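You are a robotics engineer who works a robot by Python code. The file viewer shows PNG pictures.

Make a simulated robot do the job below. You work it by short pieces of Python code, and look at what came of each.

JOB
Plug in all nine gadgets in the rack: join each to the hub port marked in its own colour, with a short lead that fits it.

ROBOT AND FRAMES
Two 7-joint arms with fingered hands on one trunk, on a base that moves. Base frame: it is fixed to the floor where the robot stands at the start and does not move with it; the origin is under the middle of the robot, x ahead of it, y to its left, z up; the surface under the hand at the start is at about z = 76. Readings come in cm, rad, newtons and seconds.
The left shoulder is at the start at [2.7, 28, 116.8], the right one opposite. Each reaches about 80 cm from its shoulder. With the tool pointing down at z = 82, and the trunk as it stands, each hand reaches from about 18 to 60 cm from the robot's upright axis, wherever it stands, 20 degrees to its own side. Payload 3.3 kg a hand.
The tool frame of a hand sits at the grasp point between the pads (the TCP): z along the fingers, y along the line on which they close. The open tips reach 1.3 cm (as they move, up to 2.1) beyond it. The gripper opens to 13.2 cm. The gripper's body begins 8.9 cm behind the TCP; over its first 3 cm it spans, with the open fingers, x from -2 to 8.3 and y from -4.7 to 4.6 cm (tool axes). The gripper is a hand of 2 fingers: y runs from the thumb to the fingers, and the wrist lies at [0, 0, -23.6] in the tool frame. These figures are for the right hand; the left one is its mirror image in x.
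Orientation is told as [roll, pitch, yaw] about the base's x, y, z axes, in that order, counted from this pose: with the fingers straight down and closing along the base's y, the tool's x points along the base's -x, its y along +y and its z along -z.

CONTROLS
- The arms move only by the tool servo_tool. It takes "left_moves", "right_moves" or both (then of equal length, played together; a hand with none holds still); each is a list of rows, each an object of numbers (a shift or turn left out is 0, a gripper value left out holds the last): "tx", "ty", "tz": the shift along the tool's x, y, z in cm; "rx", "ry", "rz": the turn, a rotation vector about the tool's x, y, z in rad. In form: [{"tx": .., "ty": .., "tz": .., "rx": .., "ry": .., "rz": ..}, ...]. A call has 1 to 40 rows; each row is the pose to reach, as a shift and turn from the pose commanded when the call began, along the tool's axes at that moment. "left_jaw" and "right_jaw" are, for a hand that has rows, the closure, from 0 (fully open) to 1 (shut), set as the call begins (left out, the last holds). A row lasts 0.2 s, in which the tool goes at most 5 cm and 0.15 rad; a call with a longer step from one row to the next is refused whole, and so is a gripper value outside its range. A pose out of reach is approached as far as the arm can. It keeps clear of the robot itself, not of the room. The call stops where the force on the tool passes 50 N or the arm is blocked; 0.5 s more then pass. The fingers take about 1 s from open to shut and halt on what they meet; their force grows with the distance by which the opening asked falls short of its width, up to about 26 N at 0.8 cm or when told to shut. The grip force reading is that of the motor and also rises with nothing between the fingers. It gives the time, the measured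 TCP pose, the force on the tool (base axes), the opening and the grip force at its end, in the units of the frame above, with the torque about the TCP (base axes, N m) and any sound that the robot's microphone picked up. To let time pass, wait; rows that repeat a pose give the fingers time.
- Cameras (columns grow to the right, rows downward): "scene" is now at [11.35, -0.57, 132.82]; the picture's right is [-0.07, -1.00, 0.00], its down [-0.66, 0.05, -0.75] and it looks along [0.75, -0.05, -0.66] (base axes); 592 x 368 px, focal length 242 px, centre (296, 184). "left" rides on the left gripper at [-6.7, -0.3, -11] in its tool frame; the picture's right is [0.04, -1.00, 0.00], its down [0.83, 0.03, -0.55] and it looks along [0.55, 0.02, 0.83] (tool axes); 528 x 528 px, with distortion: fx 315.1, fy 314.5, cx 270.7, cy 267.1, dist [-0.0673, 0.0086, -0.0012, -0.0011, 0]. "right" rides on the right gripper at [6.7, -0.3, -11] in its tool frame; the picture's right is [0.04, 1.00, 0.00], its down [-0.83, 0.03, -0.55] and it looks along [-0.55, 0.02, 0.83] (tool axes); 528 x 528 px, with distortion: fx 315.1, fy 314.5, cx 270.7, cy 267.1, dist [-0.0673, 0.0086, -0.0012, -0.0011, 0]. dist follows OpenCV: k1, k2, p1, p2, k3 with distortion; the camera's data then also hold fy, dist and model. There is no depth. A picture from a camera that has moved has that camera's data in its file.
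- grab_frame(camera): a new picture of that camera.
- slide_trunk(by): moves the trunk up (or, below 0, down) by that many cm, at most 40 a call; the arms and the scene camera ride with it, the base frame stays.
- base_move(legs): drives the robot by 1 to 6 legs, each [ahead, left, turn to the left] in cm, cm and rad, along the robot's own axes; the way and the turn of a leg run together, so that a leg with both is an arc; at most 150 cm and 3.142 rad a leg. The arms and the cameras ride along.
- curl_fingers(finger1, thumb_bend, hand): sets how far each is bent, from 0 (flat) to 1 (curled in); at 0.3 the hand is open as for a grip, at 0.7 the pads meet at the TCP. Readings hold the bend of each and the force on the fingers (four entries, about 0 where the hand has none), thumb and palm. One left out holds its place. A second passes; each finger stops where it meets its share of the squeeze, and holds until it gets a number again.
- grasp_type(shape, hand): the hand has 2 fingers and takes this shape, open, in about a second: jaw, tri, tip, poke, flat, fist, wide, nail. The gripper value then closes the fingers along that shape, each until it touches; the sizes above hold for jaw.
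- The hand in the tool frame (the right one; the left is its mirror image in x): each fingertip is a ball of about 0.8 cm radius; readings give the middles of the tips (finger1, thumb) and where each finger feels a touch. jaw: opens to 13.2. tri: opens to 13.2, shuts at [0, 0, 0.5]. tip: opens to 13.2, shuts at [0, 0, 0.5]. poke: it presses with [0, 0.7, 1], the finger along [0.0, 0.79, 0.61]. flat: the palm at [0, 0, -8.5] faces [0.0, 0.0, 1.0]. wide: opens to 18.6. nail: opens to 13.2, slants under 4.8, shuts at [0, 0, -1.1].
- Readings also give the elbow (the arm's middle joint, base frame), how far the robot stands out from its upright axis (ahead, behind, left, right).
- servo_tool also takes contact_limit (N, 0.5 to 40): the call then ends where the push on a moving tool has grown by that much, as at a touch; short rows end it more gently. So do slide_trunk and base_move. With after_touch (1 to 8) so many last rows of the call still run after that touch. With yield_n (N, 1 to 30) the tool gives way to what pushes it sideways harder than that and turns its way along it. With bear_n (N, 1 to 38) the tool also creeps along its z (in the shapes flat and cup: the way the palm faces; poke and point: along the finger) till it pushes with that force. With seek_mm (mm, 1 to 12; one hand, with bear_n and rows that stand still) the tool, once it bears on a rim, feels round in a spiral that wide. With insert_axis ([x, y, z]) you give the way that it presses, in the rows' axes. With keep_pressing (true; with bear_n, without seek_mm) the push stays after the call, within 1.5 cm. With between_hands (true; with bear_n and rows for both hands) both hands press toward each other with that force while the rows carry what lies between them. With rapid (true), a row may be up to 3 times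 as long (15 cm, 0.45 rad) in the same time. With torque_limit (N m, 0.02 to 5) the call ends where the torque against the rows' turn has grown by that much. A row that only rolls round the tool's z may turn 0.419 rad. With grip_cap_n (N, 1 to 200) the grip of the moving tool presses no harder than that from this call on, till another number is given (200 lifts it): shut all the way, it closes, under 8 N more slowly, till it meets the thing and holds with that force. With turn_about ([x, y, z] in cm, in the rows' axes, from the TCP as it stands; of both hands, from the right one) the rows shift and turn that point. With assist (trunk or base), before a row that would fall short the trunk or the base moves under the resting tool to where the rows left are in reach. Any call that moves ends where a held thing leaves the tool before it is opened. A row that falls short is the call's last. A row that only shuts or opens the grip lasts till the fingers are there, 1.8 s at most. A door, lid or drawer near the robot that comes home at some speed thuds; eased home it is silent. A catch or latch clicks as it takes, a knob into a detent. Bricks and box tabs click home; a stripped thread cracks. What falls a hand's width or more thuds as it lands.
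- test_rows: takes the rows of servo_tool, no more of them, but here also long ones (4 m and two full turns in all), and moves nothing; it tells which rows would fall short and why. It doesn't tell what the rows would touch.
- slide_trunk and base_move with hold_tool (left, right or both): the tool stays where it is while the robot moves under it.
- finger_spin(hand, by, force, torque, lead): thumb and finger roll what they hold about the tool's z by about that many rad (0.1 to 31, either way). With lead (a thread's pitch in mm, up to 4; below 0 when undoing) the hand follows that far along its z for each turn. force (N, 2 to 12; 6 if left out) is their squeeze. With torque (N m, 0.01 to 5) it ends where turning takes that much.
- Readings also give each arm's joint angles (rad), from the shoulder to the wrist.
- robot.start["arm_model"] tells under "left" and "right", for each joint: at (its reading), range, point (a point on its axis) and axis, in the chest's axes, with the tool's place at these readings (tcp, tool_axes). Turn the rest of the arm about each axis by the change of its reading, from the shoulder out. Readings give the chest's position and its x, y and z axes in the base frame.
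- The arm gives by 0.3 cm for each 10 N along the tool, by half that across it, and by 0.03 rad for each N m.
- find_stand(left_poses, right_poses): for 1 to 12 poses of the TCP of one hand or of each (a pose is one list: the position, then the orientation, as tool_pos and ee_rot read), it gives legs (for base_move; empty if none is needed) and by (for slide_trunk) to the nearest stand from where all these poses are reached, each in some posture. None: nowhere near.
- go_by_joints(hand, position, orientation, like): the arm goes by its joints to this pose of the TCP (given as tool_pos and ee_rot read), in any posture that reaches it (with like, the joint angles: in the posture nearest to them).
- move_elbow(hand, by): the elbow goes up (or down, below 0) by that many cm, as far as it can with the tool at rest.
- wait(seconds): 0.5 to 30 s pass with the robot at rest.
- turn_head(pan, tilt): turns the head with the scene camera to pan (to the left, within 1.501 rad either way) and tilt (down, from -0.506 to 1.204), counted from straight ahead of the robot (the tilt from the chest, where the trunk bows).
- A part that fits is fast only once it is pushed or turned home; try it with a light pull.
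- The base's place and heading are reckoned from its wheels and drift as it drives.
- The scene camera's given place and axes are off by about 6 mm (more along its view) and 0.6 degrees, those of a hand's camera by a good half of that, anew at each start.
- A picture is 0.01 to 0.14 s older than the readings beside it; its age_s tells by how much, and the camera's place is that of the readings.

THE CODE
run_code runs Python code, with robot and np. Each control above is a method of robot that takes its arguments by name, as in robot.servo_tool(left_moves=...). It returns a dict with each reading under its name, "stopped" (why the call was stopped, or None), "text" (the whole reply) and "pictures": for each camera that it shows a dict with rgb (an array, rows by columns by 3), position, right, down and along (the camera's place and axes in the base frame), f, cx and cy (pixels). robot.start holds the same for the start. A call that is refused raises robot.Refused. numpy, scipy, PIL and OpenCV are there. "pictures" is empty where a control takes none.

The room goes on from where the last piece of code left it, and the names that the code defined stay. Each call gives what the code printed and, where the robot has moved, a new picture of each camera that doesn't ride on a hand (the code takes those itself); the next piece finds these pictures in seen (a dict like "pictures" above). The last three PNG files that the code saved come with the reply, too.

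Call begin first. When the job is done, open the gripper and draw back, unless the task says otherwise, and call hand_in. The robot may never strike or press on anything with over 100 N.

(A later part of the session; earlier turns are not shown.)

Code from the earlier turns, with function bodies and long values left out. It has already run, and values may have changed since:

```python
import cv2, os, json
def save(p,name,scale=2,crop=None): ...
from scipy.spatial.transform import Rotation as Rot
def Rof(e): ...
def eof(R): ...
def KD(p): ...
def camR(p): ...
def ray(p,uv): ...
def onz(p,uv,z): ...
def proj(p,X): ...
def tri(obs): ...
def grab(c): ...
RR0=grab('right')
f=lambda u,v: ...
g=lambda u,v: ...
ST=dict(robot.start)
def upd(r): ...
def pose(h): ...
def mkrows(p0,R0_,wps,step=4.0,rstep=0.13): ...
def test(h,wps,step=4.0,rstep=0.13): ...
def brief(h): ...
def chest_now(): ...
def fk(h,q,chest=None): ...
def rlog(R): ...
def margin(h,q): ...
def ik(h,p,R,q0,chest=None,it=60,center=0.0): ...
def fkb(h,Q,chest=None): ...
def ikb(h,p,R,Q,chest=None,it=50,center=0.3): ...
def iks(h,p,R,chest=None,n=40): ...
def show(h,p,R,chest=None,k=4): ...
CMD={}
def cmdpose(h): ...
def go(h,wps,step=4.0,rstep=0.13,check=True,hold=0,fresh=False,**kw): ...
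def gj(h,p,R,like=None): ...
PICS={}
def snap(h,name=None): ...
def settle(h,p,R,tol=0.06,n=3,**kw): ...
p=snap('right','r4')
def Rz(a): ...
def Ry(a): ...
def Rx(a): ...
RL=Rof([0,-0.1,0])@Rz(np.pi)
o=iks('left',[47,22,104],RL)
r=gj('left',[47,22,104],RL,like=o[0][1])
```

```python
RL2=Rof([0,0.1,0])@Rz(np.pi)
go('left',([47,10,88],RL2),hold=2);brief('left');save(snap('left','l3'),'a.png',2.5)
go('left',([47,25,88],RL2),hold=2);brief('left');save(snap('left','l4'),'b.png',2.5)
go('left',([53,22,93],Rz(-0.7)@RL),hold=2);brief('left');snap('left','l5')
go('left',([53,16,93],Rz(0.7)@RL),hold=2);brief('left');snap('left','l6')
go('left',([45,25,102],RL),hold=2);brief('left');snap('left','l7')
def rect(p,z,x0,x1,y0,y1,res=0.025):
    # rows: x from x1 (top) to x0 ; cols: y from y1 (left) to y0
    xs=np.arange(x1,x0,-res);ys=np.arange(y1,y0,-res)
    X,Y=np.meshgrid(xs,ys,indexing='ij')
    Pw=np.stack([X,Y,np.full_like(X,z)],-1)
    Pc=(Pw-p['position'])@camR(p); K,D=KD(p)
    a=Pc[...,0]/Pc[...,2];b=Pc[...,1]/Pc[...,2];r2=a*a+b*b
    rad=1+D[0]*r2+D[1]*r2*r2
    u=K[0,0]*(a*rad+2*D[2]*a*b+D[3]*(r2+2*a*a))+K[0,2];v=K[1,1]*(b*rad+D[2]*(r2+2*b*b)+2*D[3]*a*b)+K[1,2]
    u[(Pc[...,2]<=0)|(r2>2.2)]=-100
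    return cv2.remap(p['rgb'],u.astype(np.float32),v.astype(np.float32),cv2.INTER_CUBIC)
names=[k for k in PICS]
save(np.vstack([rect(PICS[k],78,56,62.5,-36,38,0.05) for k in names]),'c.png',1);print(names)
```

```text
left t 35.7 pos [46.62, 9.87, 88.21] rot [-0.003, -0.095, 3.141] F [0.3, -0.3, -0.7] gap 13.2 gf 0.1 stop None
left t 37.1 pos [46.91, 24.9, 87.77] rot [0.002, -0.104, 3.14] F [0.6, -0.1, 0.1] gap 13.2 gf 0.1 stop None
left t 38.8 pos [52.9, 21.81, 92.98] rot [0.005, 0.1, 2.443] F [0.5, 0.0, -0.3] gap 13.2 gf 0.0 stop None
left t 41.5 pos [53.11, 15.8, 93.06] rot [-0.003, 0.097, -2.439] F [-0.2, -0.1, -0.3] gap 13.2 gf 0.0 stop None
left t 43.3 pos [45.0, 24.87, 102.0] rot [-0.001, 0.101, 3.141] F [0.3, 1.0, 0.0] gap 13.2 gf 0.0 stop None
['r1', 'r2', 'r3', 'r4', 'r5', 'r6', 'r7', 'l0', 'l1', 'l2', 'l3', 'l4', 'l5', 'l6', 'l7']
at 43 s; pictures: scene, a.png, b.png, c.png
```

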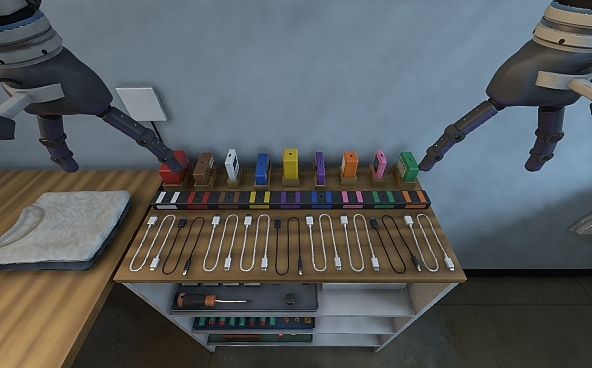

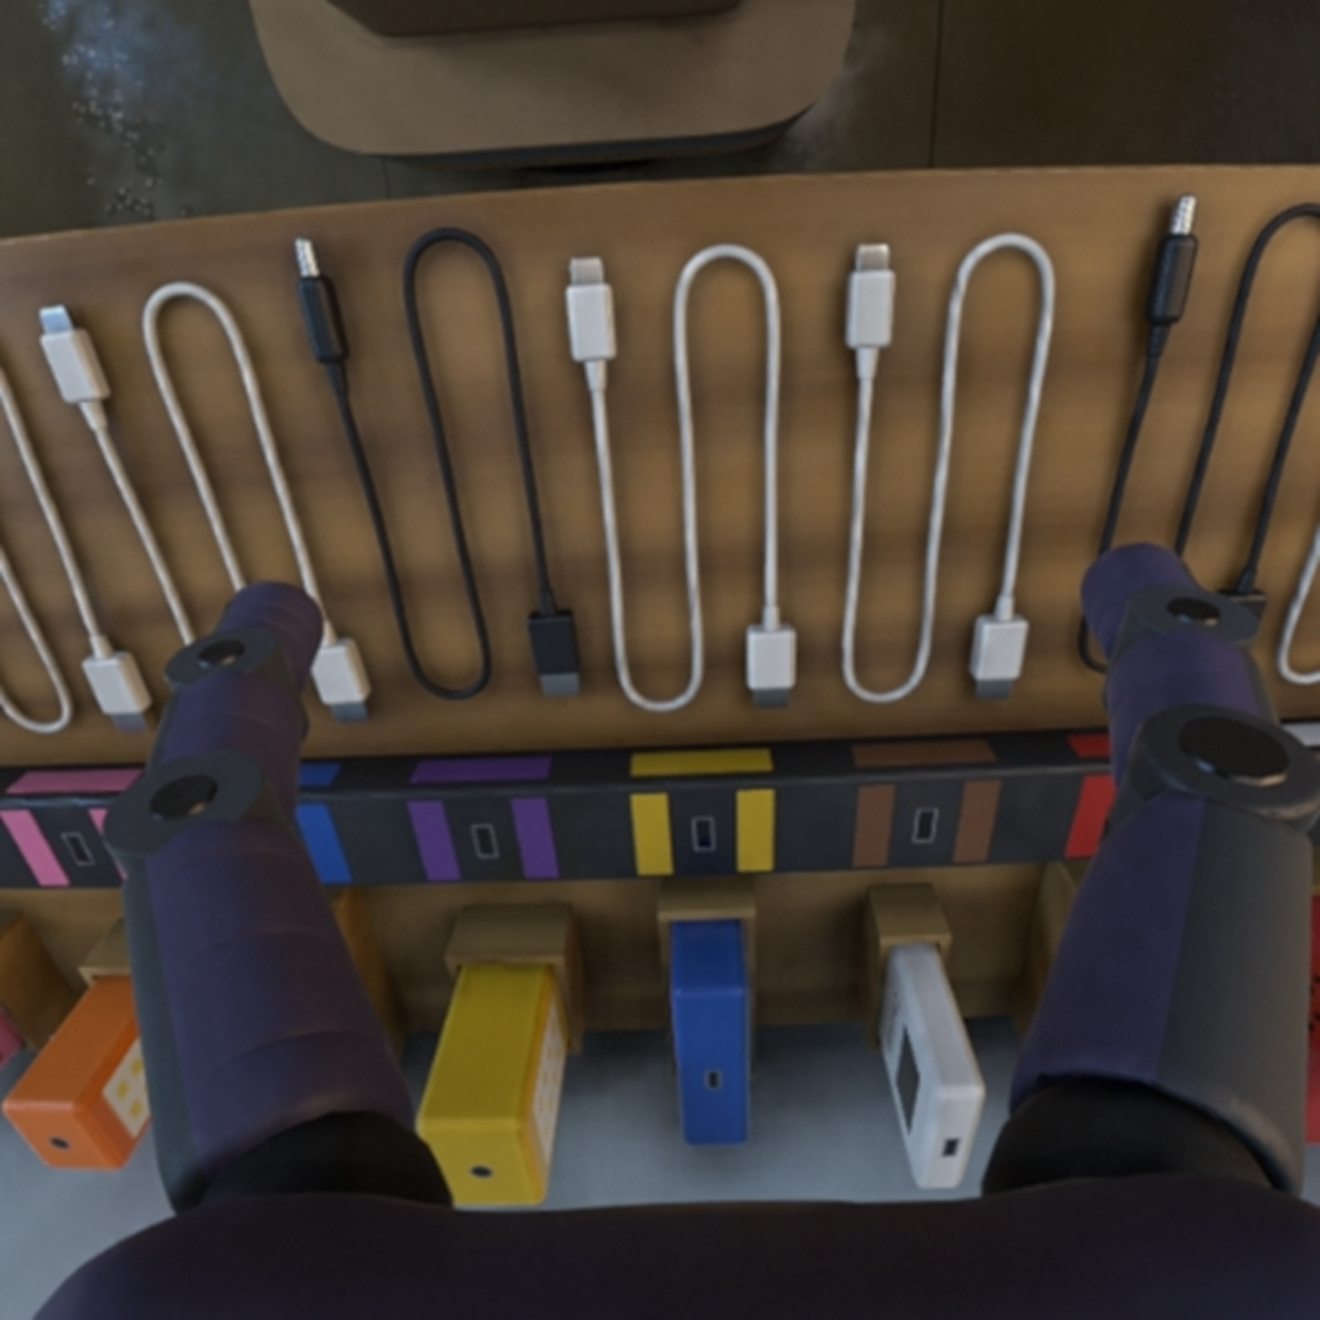

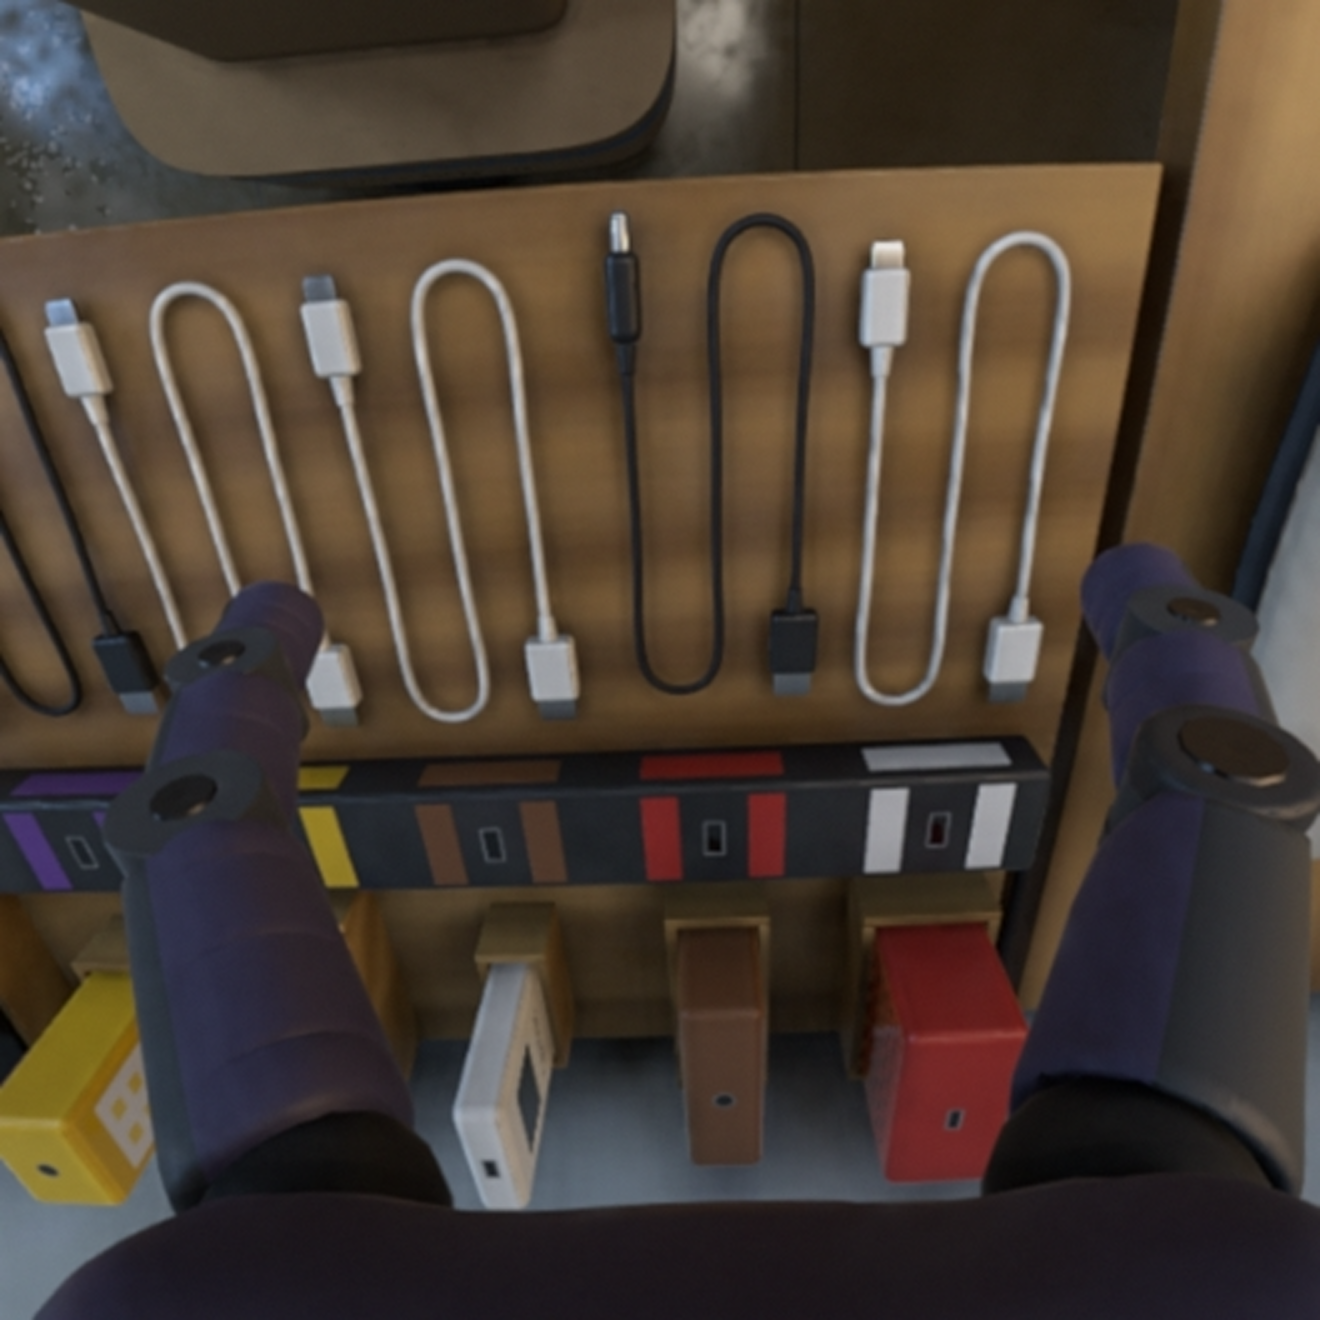

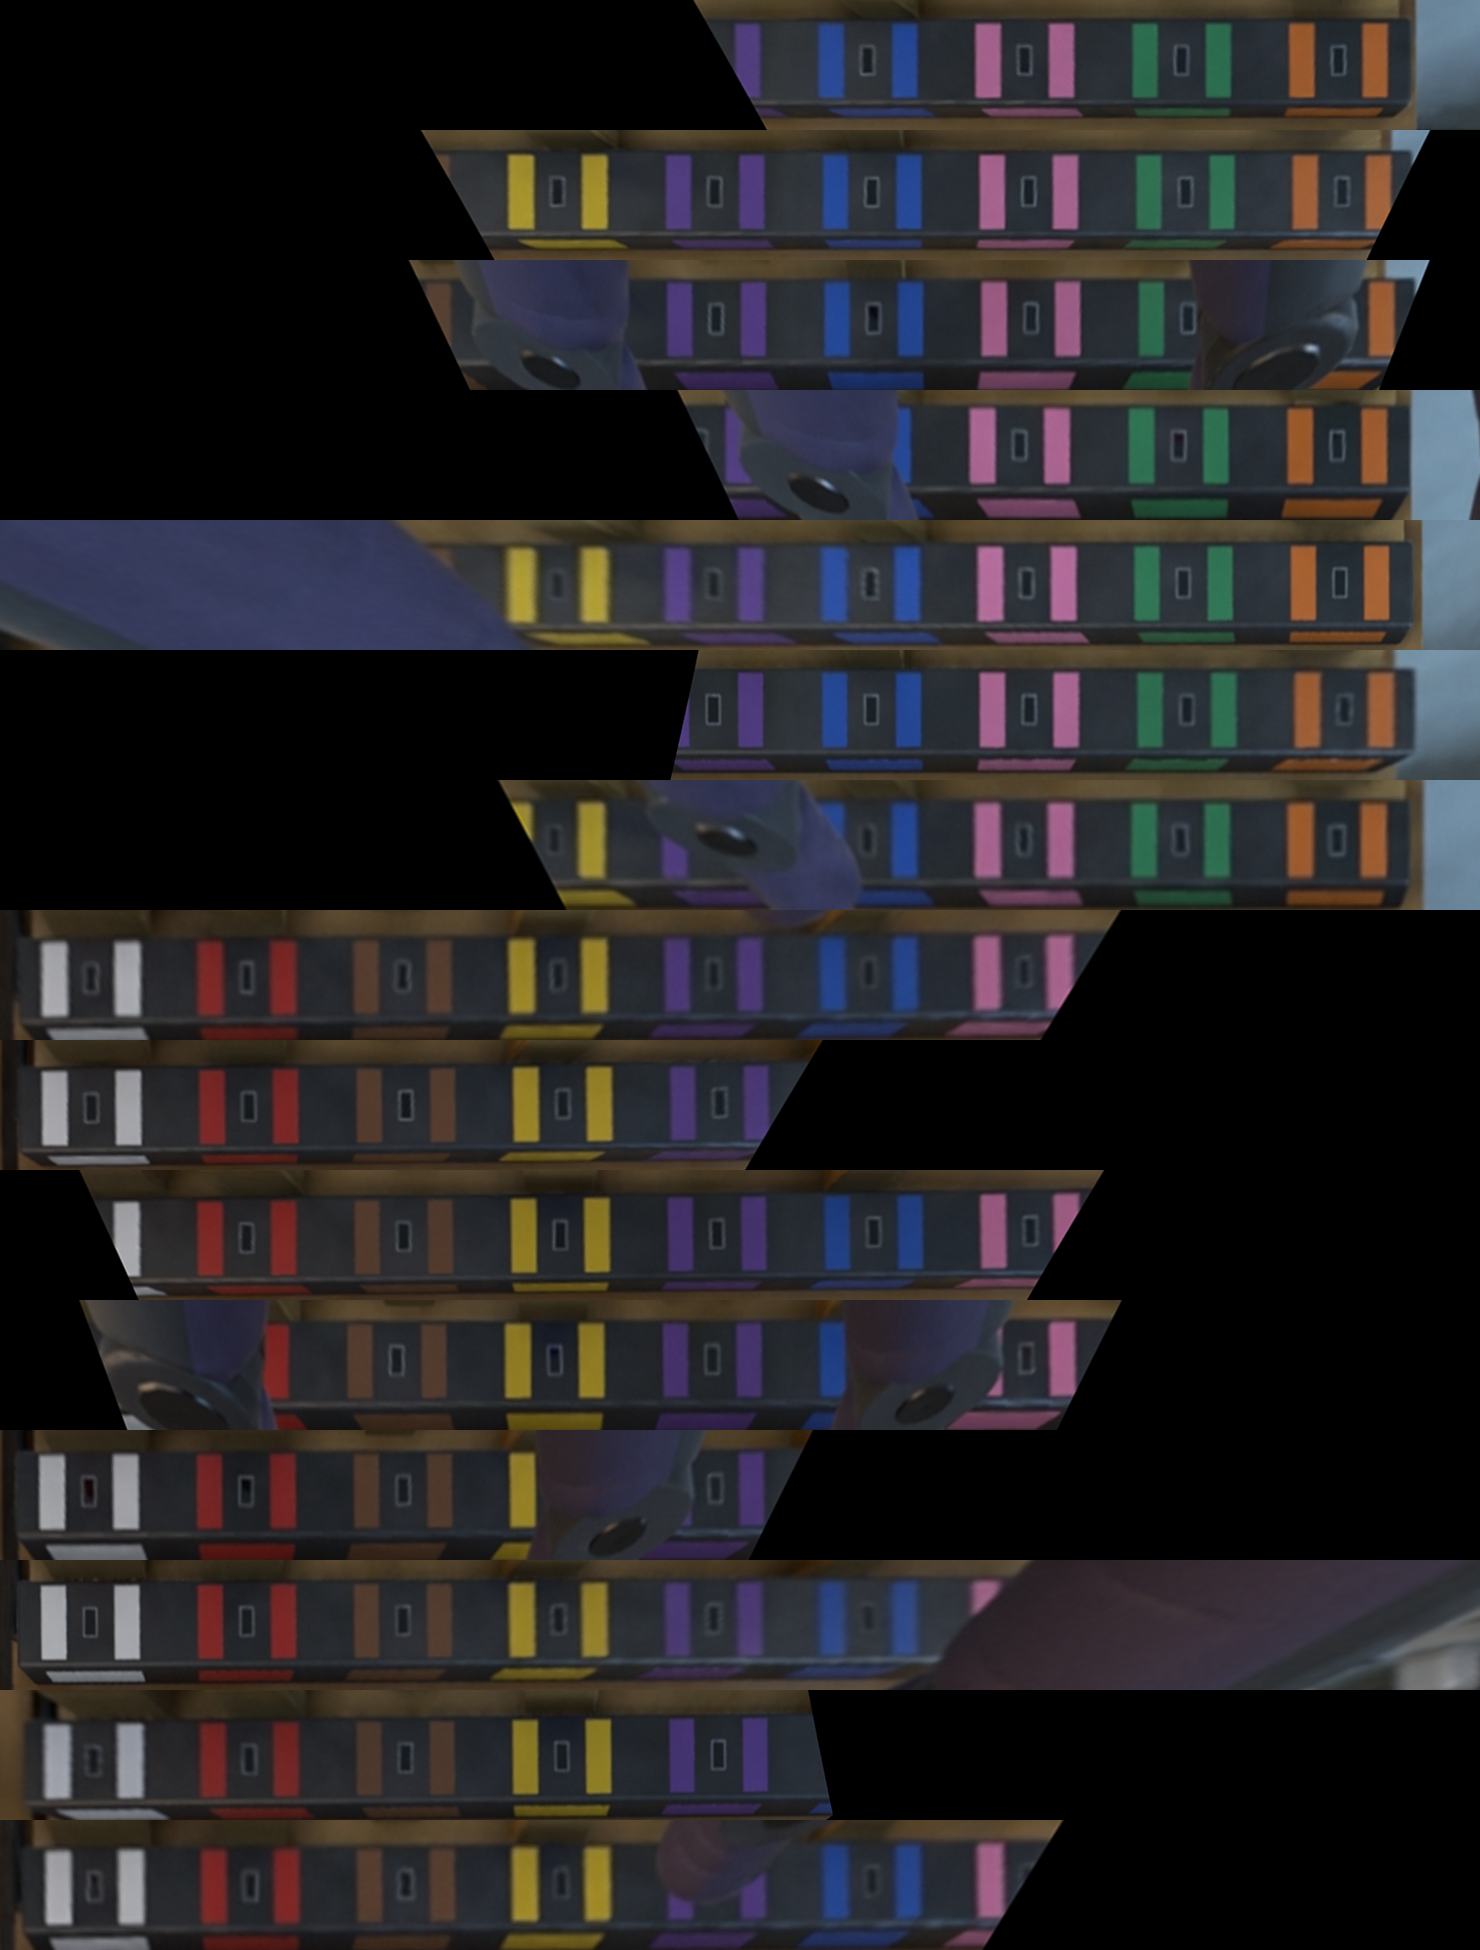

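```python
from scipy.optimize import least_squares
HUBC=['white','red','brown','yellow','purple','blue','pink','green','orange']
GADC=['red','brown','white','blue','yellow','purple','orange','pink','green']
def stripe_obs(p,exp,z,win=0.7):
    # exp: dict key->(x,y) expected centres
    out={};res=0.025
    for k,(x,y) in exp.items():
        x0,x1,y0,y1=x-2.5,x+2.5,y-1.5,y+1.5
        uv=proj(p,[[x0,y0,z],[x1,y1,z],[x0,y1,z],[x1,y0,z]])
        c=(np.array([x,y,z])-p['position'])@camR(p)
        if c[2]<3 or np.hypot(c[0],c[1])/c[2]>1.3: continue
        uc=proj(p,[x,y,z])
        if uc.min()<5 or uc[0]>p['rgb'].shape[1]-5 or uc[1]>p['rgb'].shape[0]-5: continue
        im=rect(p,z,x0,x1,y0,y1,res).astype(float);H,W=im.shape[:2]
        col=np.median(im[H//2-20:H//2+20,W//2-6:W//2+6].reshape(-1,3),0)
        bg=np.median(np.vstack([im[H//2-50:H//2+50,:8].reshape(-1,3),im[H//2-50:H//2+50,-8:].reshape(-1,3)]),0)
        d=col-bg
        if np.linalg.norm(d)<25: continue
        a=(im-bg)@d/(d@d); off=np.linalg.norm(im-bg-a[...,None]*d,axis=2)
        m=((a>0.5)&(off<0.45*np.linalg.norm(d))).astype(np.uint8)
        m=cv2.morphologyEx(m,cv2.MORPH_OPEN,np.ones((15,15),np.uint8))
        n,lab,st,ce=cv2.connectedComponentsWithStats(m);l=lab[H//2,W//2]
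        if l==0: continue
        w,h,ar=st[l,2]*res,st[l,3]*res,st[l,4]*res*res
        if not(1.1<w<1.5 and 3.5<h<4.0 and ar>4.2): continue
        X=np.array([x1-ce[l][1]*res,y1-ce[l][0]*res,z])
        out[k]=proj(p,X)
    return out
EXP={}
for i in range(9):
    yc=33.45-7.81*i; xc=59.3+0.02*i
    EXP[(i,0)]=(xc,yc+1.83);EXP[(i,1)]=(xc,yc-1.83)
OBS={k:stripe_obs(PICS[k],EXP,78) for k in PICS}
print({k:len(v) for k,v in OBS.items()})
# gadget sockets by clicks (2.5x pictures)
c25=lambda u,v:np.array([(u+.5)/2.5-.5,(v+.5)/2.5-.5])
GO={'r1':{'green':(478,680),'pink':(698,715),'orange':(922,720)},
'r2':{'green':(85,676),'orange':(512,718),'purple':(740,686),'yellow':(975,748)},
'r3':{'green':(62,1091),'orange':(495,1157),'purple':(729,1104)},
'r4':{'green':(463,1111),'pink':(689,1158),'orange':(920,1158)},
'l1':{'yellow':(78,753),'blue':(318,687),'white':(507,731),'brown':(731,678),'red':(954,688)},
'l2':{'orange':(53,737),'yellow':(466,737),'blue':(694,668),'white':(927,712)},
'l3':{'orange':(60,1142),'yellow':(481,1171),'blue':(713,1079),'white':(950,1146)},
'l4':{'yellow':(47,1169),'white':(490,1168),'brown':(724,1100),'red':(954,1118)}}
for k in GO:
    for c,uv in GO[k].items(): OBS[k][c]=c25(*uv)
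for k in ['r1','r2','l1','l2']:
    p=PICS[k];tp,tR=p['tool'];print(k,tR.T@(p['position']-tp),rlog(tR.T@camR(p)))
for c in GADC: print(c,*tri([(PICS[k],OBS[k][c]) for k in OBS if c in OBS[k]]))
```

```text
{'r1': 8, 'r2': 12, 'r3': 8, 'r4': 6, 'r5': 12, 'r6': 9, 'r7': 8, 'l0': 14, 'l1': 10, 'l2': 11, 'l3': 9, 'l4': 8, 'l5': 12, 'l6': 10, 'l7': 11}
r1 [  6.609  -0.258 -10.955] [-0.466 -0.446  1.481]
r2 [  6.764  -0.274 -11.02 ] [-0.467 -0.446  1.484]
l1 [ -6.775  -0.381 -11.242] [-0.467  0.446 -1.482]
l2 [ -6.584  -0.176 -11.123] [-0.466  0.445 -1.485]
red [67.106 33.45  83.87 ] [array([0.4, 0. ]), array([-0.4, -0.1])]
brown [67.053 25.696 82.937] [array([0.8, 0. ]), array([-0.8, -0.1])]
white [67.148 17.945 85.181] [array([ 0.9, -0.2]), array([1.6, 0.7]), array([-1.4, -0.5]), array([-1.2, -0.1])]
blue [67.187 10.203 82.391] [array([-0.2, -0.4]), array([1.6, 0.6]), array([-1.4, -0.3])]
yellow [67.52   2.332 85.376] [array([ 1. , -0.4]), array([1.8, 0.4]), array([0.8, 1. ]), array([-2. , -0.9]), array([-1.2, -0.1])]
purple [67.4   -5.639 82.729] [array([-0.4, -0. ]), array([0.4, 0. ])]
orange [ 67.551 -13.271  84.774] [array([0. , 0.4]), array([1.6, 1.2]), array([ 2.3, -0. ]), array([-2. , -2.7]), array([-0.2,  0.3]), array([-3.1,  0.6])]
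pink [ 67.1   -21.038  85.315] [array([0.7, 0. ]), array([-0.7, -0. ])]
green [ 67.195 -28.704  83.753] [array([ 0.3, -0.3]), array([-0.4,  0.5]), array([-0. ,  1.1]), array([-0.1, -1.3])]
at 43 s; pictures: none, as the robot has not moved
```

```python
def corr(p,c):
    R=camR(p); q=dict(p); Rn=R@Rot.from_rotvec(c[3:6]).as_matrix()
    q['position']=np.array(p['position'])+R@c[:3]; q['right'],q['down'],q['along']=Rn.T; return q
pk=list(OBS)
def hubpts(hp):
    x0,y0,z0,yaw,pitch,dy=hp[:6]
    u=np.array([-np.sin(yaw),np.cos(yaw),hp[6]])
    return {(i,s):np.array([x0,y0,z0])+u*(-(i-4)*pitch+(dy if s==0 else -dy)) for i in range(9) for s in(0,1)}
def unpack(x):
    cl,cr=x[:6],x[6:12];hp=x[12:19];G=x[19:46].reshape(9,3);dv=x[46:].reshape(-1,6)
    return cl,cr,hp,G,dv
def res(x,sp=0.08,sr=0.002,split=False):
    cl,cr,hp,G,dv=unpack(x);P=hubpts(hp);P.update({c:G[i] for i,c in enumerate(GADC)});out=[]
    for j,k in enumerate(pk):
        q=corr(corr(PICS[k],dv[j]),cl if k[0]=='l' else cr)
        ks=list(OBS[k]);out.append(((proj(q,[P[a] for a in ks])-np.array([OBS[k][a] for a in ks]))/0.3).ravel())
    if split: return out
    out+= [(dv/np.array([sp]*3+[sr]*3)).ravel(),cl/np.array([.3]*3+[.007]*3),cr/np.array([.3]*3+[.007]*3)]
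    return np.concatenate(out)
x0=np.r_[np.zeros(12),59.4,2.2,78,0,7.8,1.83,0,np.array([[67.2,33.4-7.8*i,84] for i in range(9)]).ravel(),np.zeros(6*len(pk))]
sol=least_squares(res,x0,x_scale='jac');cl,cr,hp,G,dv=unpack(sol.x)
print(cl,cr);print(hp);print(G)
for k,d,o in zip(pk,dv,res(sol.x,split=True)): print(k,d[:3],d[3:]*1000,round(o.std()*.3,2))
cov=np.linalg.inv(sol.jac.T@sol.jac);print(np.sqrt(np.diag(cov))[:25])
```

```text
[-0.192  0.085  0.096 -0.006 -0.006  0.005] [ 0.081  0.091  0.067 -0.    -0.003 -0.   ]
[59.335  2.073 78.449  0.001  7.713  1.804 -0.   ]
[[ 67.47   33.006  83.871]
 [ 67.325  25.23   82.991]
 [ 67.327  17.501  85.288]
 [ 67.416   9.791  82.431]
 [ 67.337   2.087  85.695]
 [ 67.422  -5.613  82.845]
 [ 67.378 -13.346  84.987]
 [ 67.381 -21.057  85.073]
 [ 67.334 -28.754  83.717]]
r1 [ 0.003 -0.032 -0.081] [0.755 0.206 0.125] 0.07
r2 [ 0.008  0.01  -0.031] [ 0.355 -0.584 -0.896] 0.16
r3 [ 0.052  0.013 -0.044] [-0.958  0.567  0.974] 0.1
r4 [-0.083 -0.019  0.113] [ 1.396 -1.393 -0.473] 0.09
r5 [-0.011  0.093  0.005] [-2.133 -0.604  1.141] 0.07
r6 [ 0.039 -0.065  0.053] [ 0.733  0.899 -0.877] 0.06
r7 [-0.002  0.006 -0.011] [-0.16   0.692 -0.019] 0.09
l0 [0.034 0.023 0.011] [-0.717 -1.158  0.235] 0.23
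l1 [-0.01  -0.01   0.089] [-0.119 -0.445  0.402] 0.08
l2 [ 0.077 -0.013 -0.013] [0.425 0.357 2.034] 0.13
l3 [-0.085 -0.029  0.057] [ 0.397 -0.484 -0.651] 0.12
l4 [-0.063 -0.03  -0.018] [ 0.253 -1.299 -0.287] 0.06
l5 [-0.033  0.066 -0.007] [-0.59   1.728 -1.824] 0.22
l6 [-0.023 -0.009 -0.061] [-0.041 -0.315  0.502] 0.08
l7 [ 0.09   0.009 -0.052] [-0.125  1.123 -0.01 ] 0.11
[0.094 0.127 0.146 0.002 0.002 0.002 0.094 0.129 0.146 0.002 0.002 0.002 0.07  0.068 0.185 0.002 0.016 0.005 0.002 0.145 0.108 0.216 0.135 0.09  0.211]
at 43 s; pictures: none, as the robot has not moved
```

```python
CAL={'left':cl.copy(),'right':cr.copy()}
HP=hp.copy();HPTS=hubpts(HP)
HUB={c:(HPTS[(i,0)]+HPTS[(i,1)])/2 for i,c in enumerate(HUBC)}
GAD={c:G[i].copy() for i,c in enumerate(GADC)}
CP={k:corr(corr(PICS[k],dv[j]),cl if k[0]=='l' else cr) for j,k in enumerate(pk)}
print('corner',tri([(CP['r4'],c25(266,171)),(corr(RR0,cr),g(261,227))]))
for z in (75.5,76,76.5):print(onz(CP['r4'],c25(266,171),z),onz(CP['l4'],c25(1161,163),z),onz(CP['r1'],c25(421,657),z))
print('A7 top corners',tri([(CP['r2'],c25(577,174)),(CP['r3'],c25(569,630)),(CP['r4'],c25(984,643)),(CP['r1'],c25(1013,195))]))
print('C7 top corners',tri([(CP['r3'],c25(381,270)),(CP['r4'],c25(898,292))]))
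def grid(im,x0,x1,y0,y1,res,d=1.0):
    im=im.copy()
    for x in np.arange(np.ceil(x0/d)*d,x1,d):
        r_=int(round((x1-x)/res)); cv2.line(im,(0,r_),(10,r_),(255,255,0),1); cv2.putText(im,'%g'%x,(12,r_+4),0,0.4,(255,255,0),1)
        for y in np.arange(np.ceil(y0/d)*d,y1,d): cv2.circle(im,(int(round((y1-y)/res)),r_),1,(255,0,0),-1)
    for y in np.arange(np.ceil(y0/d)*d,y1,d):
        c_=int(round((y1-y)/res)); cv2.line(im,(c_,0),(c_,10),(255,255,0),1); cv2.putText(im,'%g'%y,(c_-10,22),0,0.4,(255,255,0),1)
    return im
def rg(p,z,x0,x1,y0,y1,res=0.02,d=1.0): return grid(rect(p,z,x0,x1,y0,y1,res),x0,x1,y0,y1,res,d)
save(rg(CP['r4'],76.6,38.5,58,-35,-9,0.02),'a.png',1)
upd(robot.grasp_type(shape='nail',hand='right'));upd(robot.grasp_type(shape='nail',hand='left'))
z0=dict(tx=0,ty=0,tz=0)
for j in[0.3,0.5,0.6,0.7,0.75,0.8,0.85,0.9,0.95,1.0]:
    upd(robot.servo_tool(right_moves=[z0,z0],right_jaw=j));print(j,ST['right_finger_gap'],ST['right_fingertips'],ST['right_bend'],ST['right_gripper_force'])
    if j==0.8: save(snap('right'),'b.png',2);save(snap('scene'),'c.png',5,(400,40,592,220))
```

```text
corner (array([ 39.598, -33.424,  76.187]), [array([-0.6,  0.1]), array([ 0.2, -0.1])])
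[ 39.537 -33.705  75.5  ] [39.52  37.859 75.5  ] [ 73.043 -33.827  75.5  ]
[ 39.577 -33.473  76.   ] [39.56  37.593 76.   ] [ 72.637 -33.631  76.   ]
[ 39.617 -33.241  76.5  ] [39.601 37.327 76.5  ] [ 72.232 -33.434  76.5  ]
A7 top corners (array([ 52.615, -11.602,  75.98 ]), [array([-0.2, -0.2]), array([ 0.2, -0.1]), array([0.6, 0.1]), array([-0.7,  0.2])])
C7 top corners (array([ 41.971, -16.439,  76.242]), [array([-0. , -0.2]), array([-0. ,  0.2])])
0.3 9.22 [[0.03, 5.39, 0.47], [0.02, -5.5, 0.46]] [0.42, 0.42] 0.1
0.5 6.65 [[-0.01, 4.13, 0.06], [0.03, -4.08, 0.08]] [0.51, 0.45] 0.2
0.6 5.3 [[-0.01, 3.2, -0.86], [0.0, -3.55, -0.69]] [0.57, 0.4] 0.1
0.7 4.02 [[-0.02, 2.7, -1.0], [-0.06, -2.85, -1.12]] [0.62, 0.46] 0.0
0.75 3.09 [[0.02, 2.36, -1.11], [0.0, -2.47, -1.05]] [0.65, 0.49] 0.1
0.8 2.45 [[0.01, 2.11, -1.11], [0.02, -2.22, -1.09]] [0.67, 0.51] 0.0
0.85 1.77 [[0.02, 1.68, -1.17], [-0.03, -1.79, -1.16]] [0.71, 0.53] 0.0
0.9 1.18 [[0.04, 1.38, -1.16], [0.03, -1.49, -1.14]] [0.71, 0.56] 0.0
0.95 0.69 [[-0.01, 1.04, -1.12], [-0.01, -1.17, -1.22]] [0.73, 0.58] 0.1
1.0 0.0 [[-0.07, 0.5, -1.16], [-0.04, -0.57, -1.33]] [0.76, 0.87] 26.5
at 57 s; pictures: scene, a.png, b.png, c.png
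```

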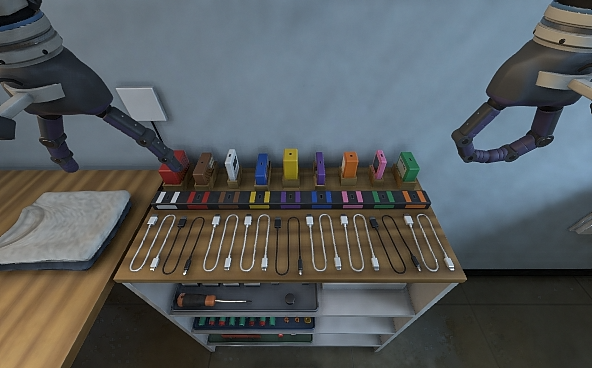

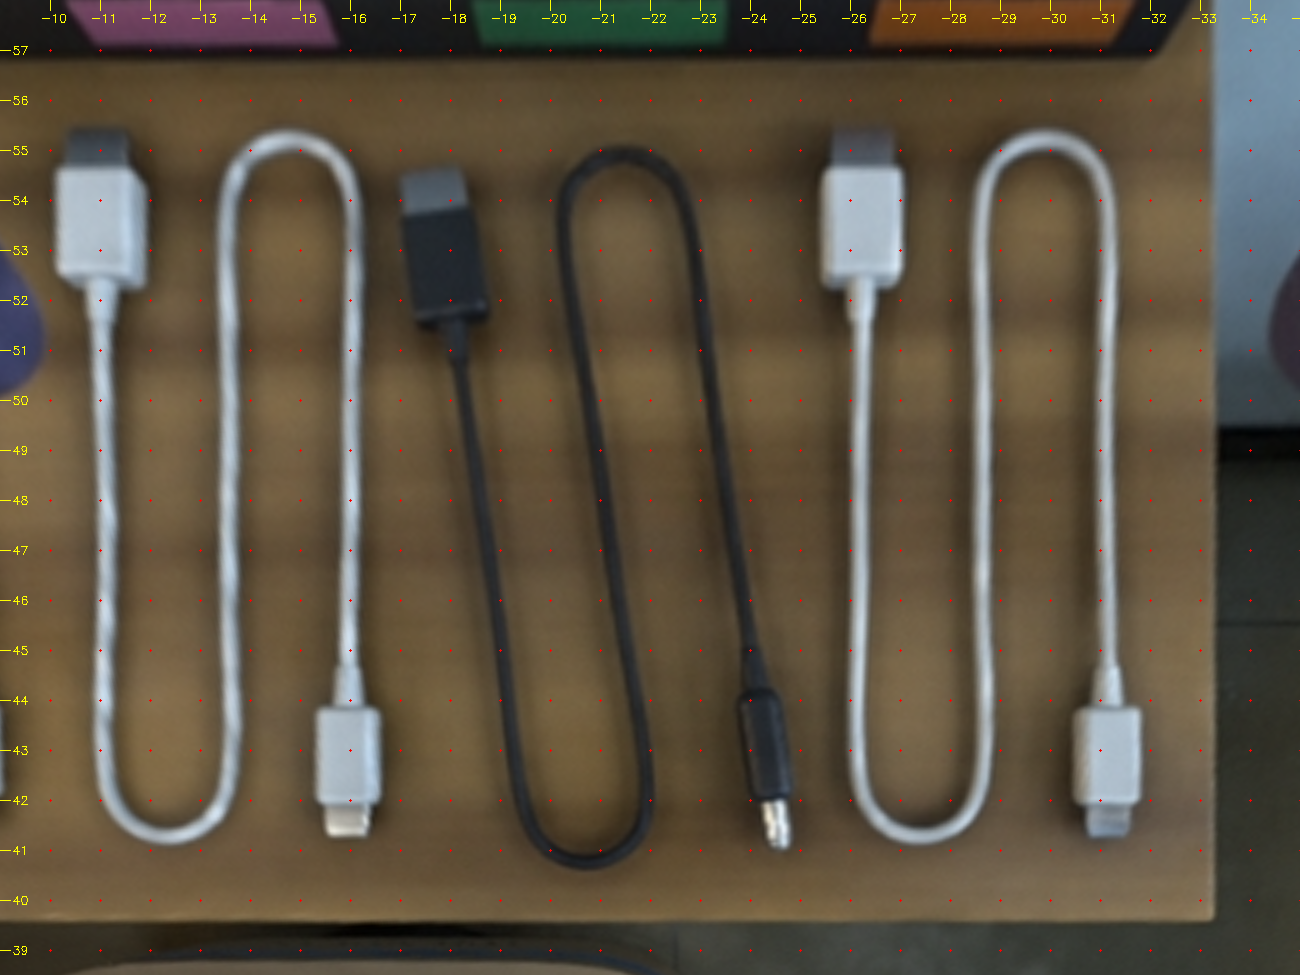

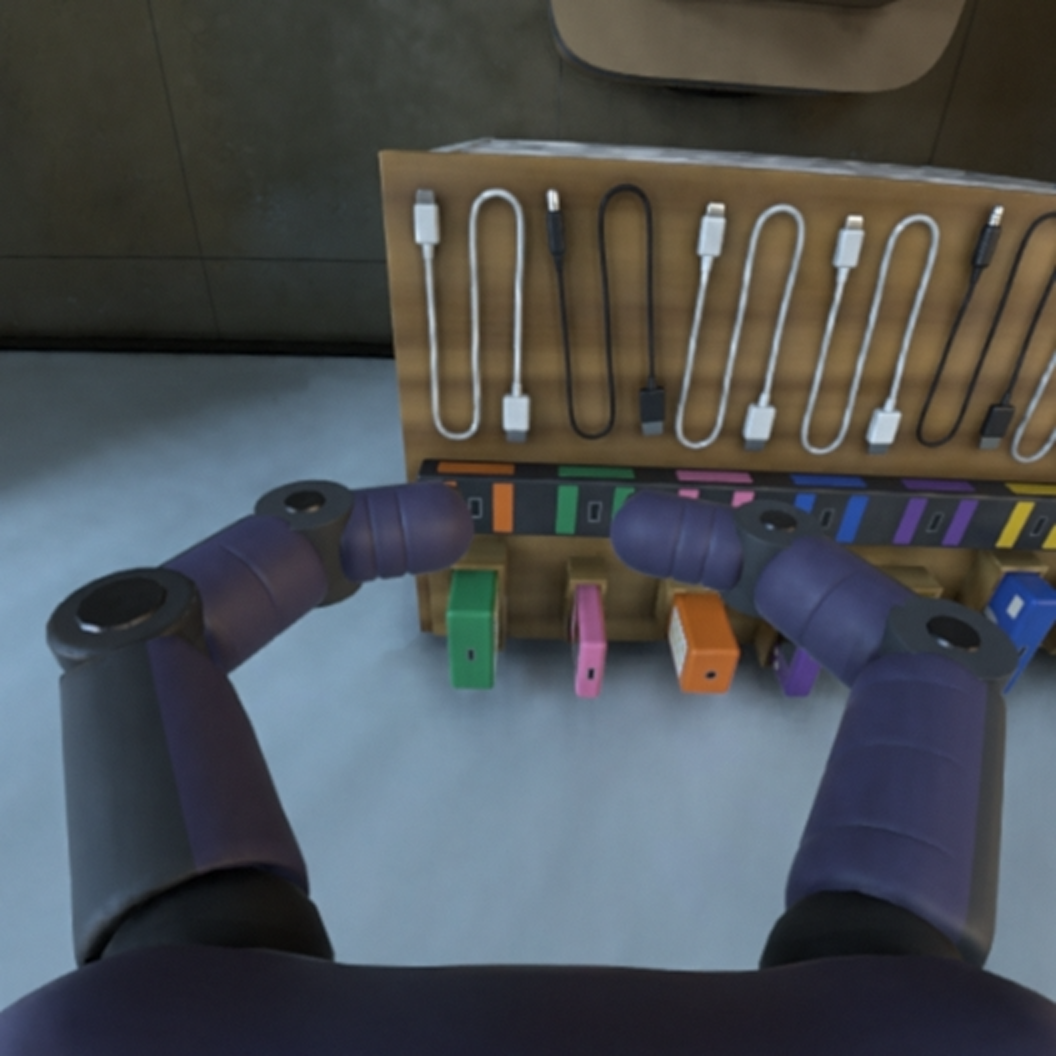

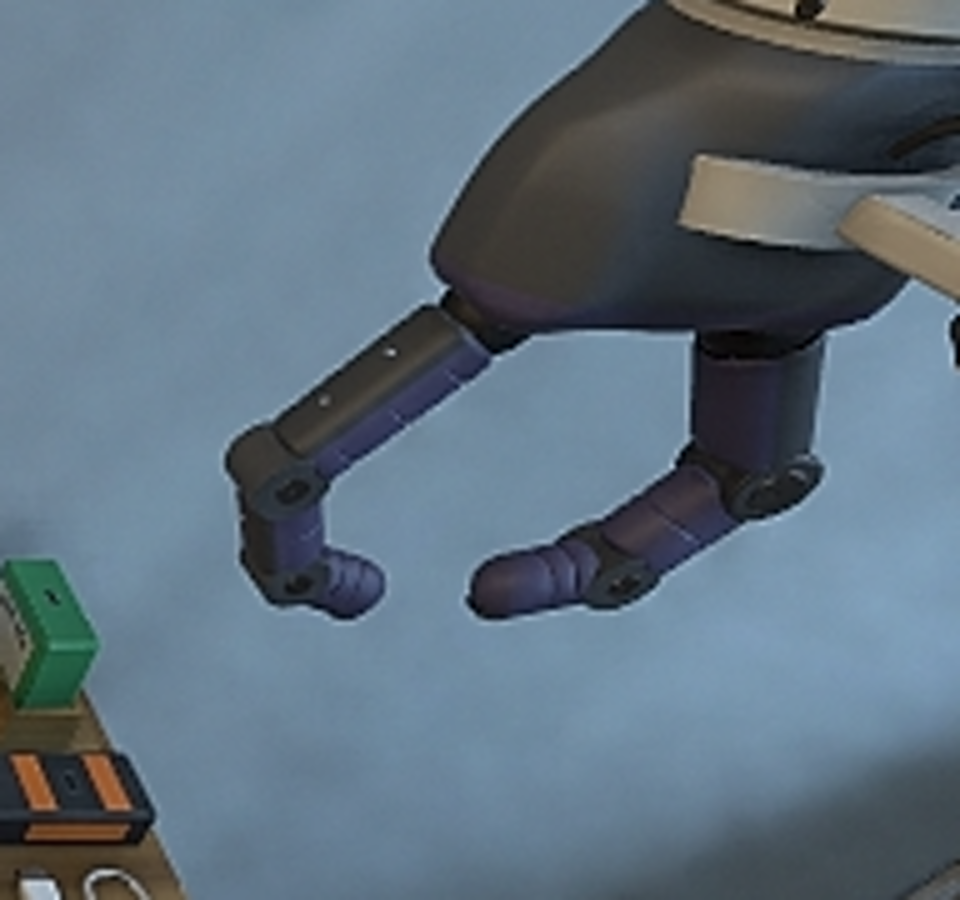

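```python
CAMT={'right':(np.array([6.7,-0.3,-11.0]),Rot.from_rotvec([-0.4665,-0.446,1.4825]).as_matrix()),'left':(np.array([-6.7,-0.3,-11.0]),Rot.from_rotvec([-0.4665,0.446,-1.4825]).as_matrix())}
def intool(p,h=None):
    h=h or p['hand'];q=dict(p);q['position']=CAMT[h][0];q['right'],q['down'],q['along']=CAMT[h][1].T
    return corr(q,CAL[h])
def rectg(p,o,ea,eb,a0,a1,b0,b1,res=0.02,d=1.0,gridon=True):
    # plane o+a*ea+b*eb ; columns a0->a1, rows b0->b1
    A,B=np.meshgrid(np.arange(a0,a1,res),np.arange(b0,b1,res))
    Pw=np.array(o,float)+A[...,None]*np.array(ea,float)+B[...,None]*np.array(eb,float)
    Pc=(Pw-p['position'])@camR(p); K,D=KD(p)
    a=Pc[...,0]/Pc[...,2];b=Pc[...,1]/Pc[...,2];r2=a*a+b*b
    rad=1+D[0]*r2+D[1]*r2*r2
    u=K[0,0]*(a*rad+2*D[2]*a*b+D[3]*(r2+2*a*a))+K[0,2];v=K[1,1]*(b*rad+D[2]*(r2+2*b*b)+2*D[3]*a*b)+K[1,2]
    u[(Pc[...,2]<=0)|(r2>2.2)]=-100
    im=cv2.remap(p['rgb'],u.astype(np.float32),v.astype(np.float32),cv2.INTER_CUBIC)
    if gridon:
        for b_ in np.arange(np.ceil(b0/d)*d,b1,d):
            r_=int(round((b_-b0)/res)); cv2.putText(im,'%g'%b_,(2,r_+4),0,0.4,(255,255,0),1)
            for a_ in np.arange(np.ceil(a0/d)*d,a1,d): cv2.circle(im,(int(round((a_-a0)/res)),r_),1,(255,0,0),-1)
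        for a_ in np.arange(np.ceil(a0/d)*d,a1,d): cv2.putText(im,'%g'%a_,(int(round((a_-a0)/res))-8,12),0,0.4,(255,255,0),1)
    return im
ims=[]
def jaw(h,j,n=2,**kw):
    return upd(robot.servo_tool(**{h+'_moves':[z0]*n,h+'_jaw':float(j)},**kw))
for sh in['nail','tip','jaw']:
    upd(robot.grasp_type(shape=sh,hand='right'));row=[]
    for j in[0.8,0.92]:
        jaw('right',j);print(sh,j,ST['right_finger_gap'],ST['right_fingertips'],ST['right_bend'])
        p=intool(snap('right'));row.append(rectg(p,[0,0,0],[0,1,0],[0,0,1],-9,9,-9,2.5,0.025))
    ims.append(np.hstack(row))
save(np.vstack(ims),'a.png',1)
```

```text
nail 0.8 2.68 [[-0.03, 2.13, -1.0], [-0.03, -2.14, -1.23]] [0.67, 0.52]
nail 0.92 1.07 [[-0.06, 1.17, -1.19], [0.04, -1.43, -1.18]] [0.73, 0.57]
tip 0.8 2.52 [[0.0, 1.96, 0.48], [0.04, -2.17, 0.52]] [0.62, 0.62]
tip 0.92 1.06 [[-0.08, 1.24, 0.51], [-0.02, -1.26, 0.43]] [0.68, 0.67]
jaw 0.8 2.53 [[0.01, 2.01, 0.47], [-0.05, -2.21, 0.45]] [0.63, 0.62]
jaw 0.92 1.13 [[0.01, 1.19, 0.41], [-0.01, -1.33, 0.34]] [0.68, 0.66]
at 71 s; pictures: scene, a.png
```

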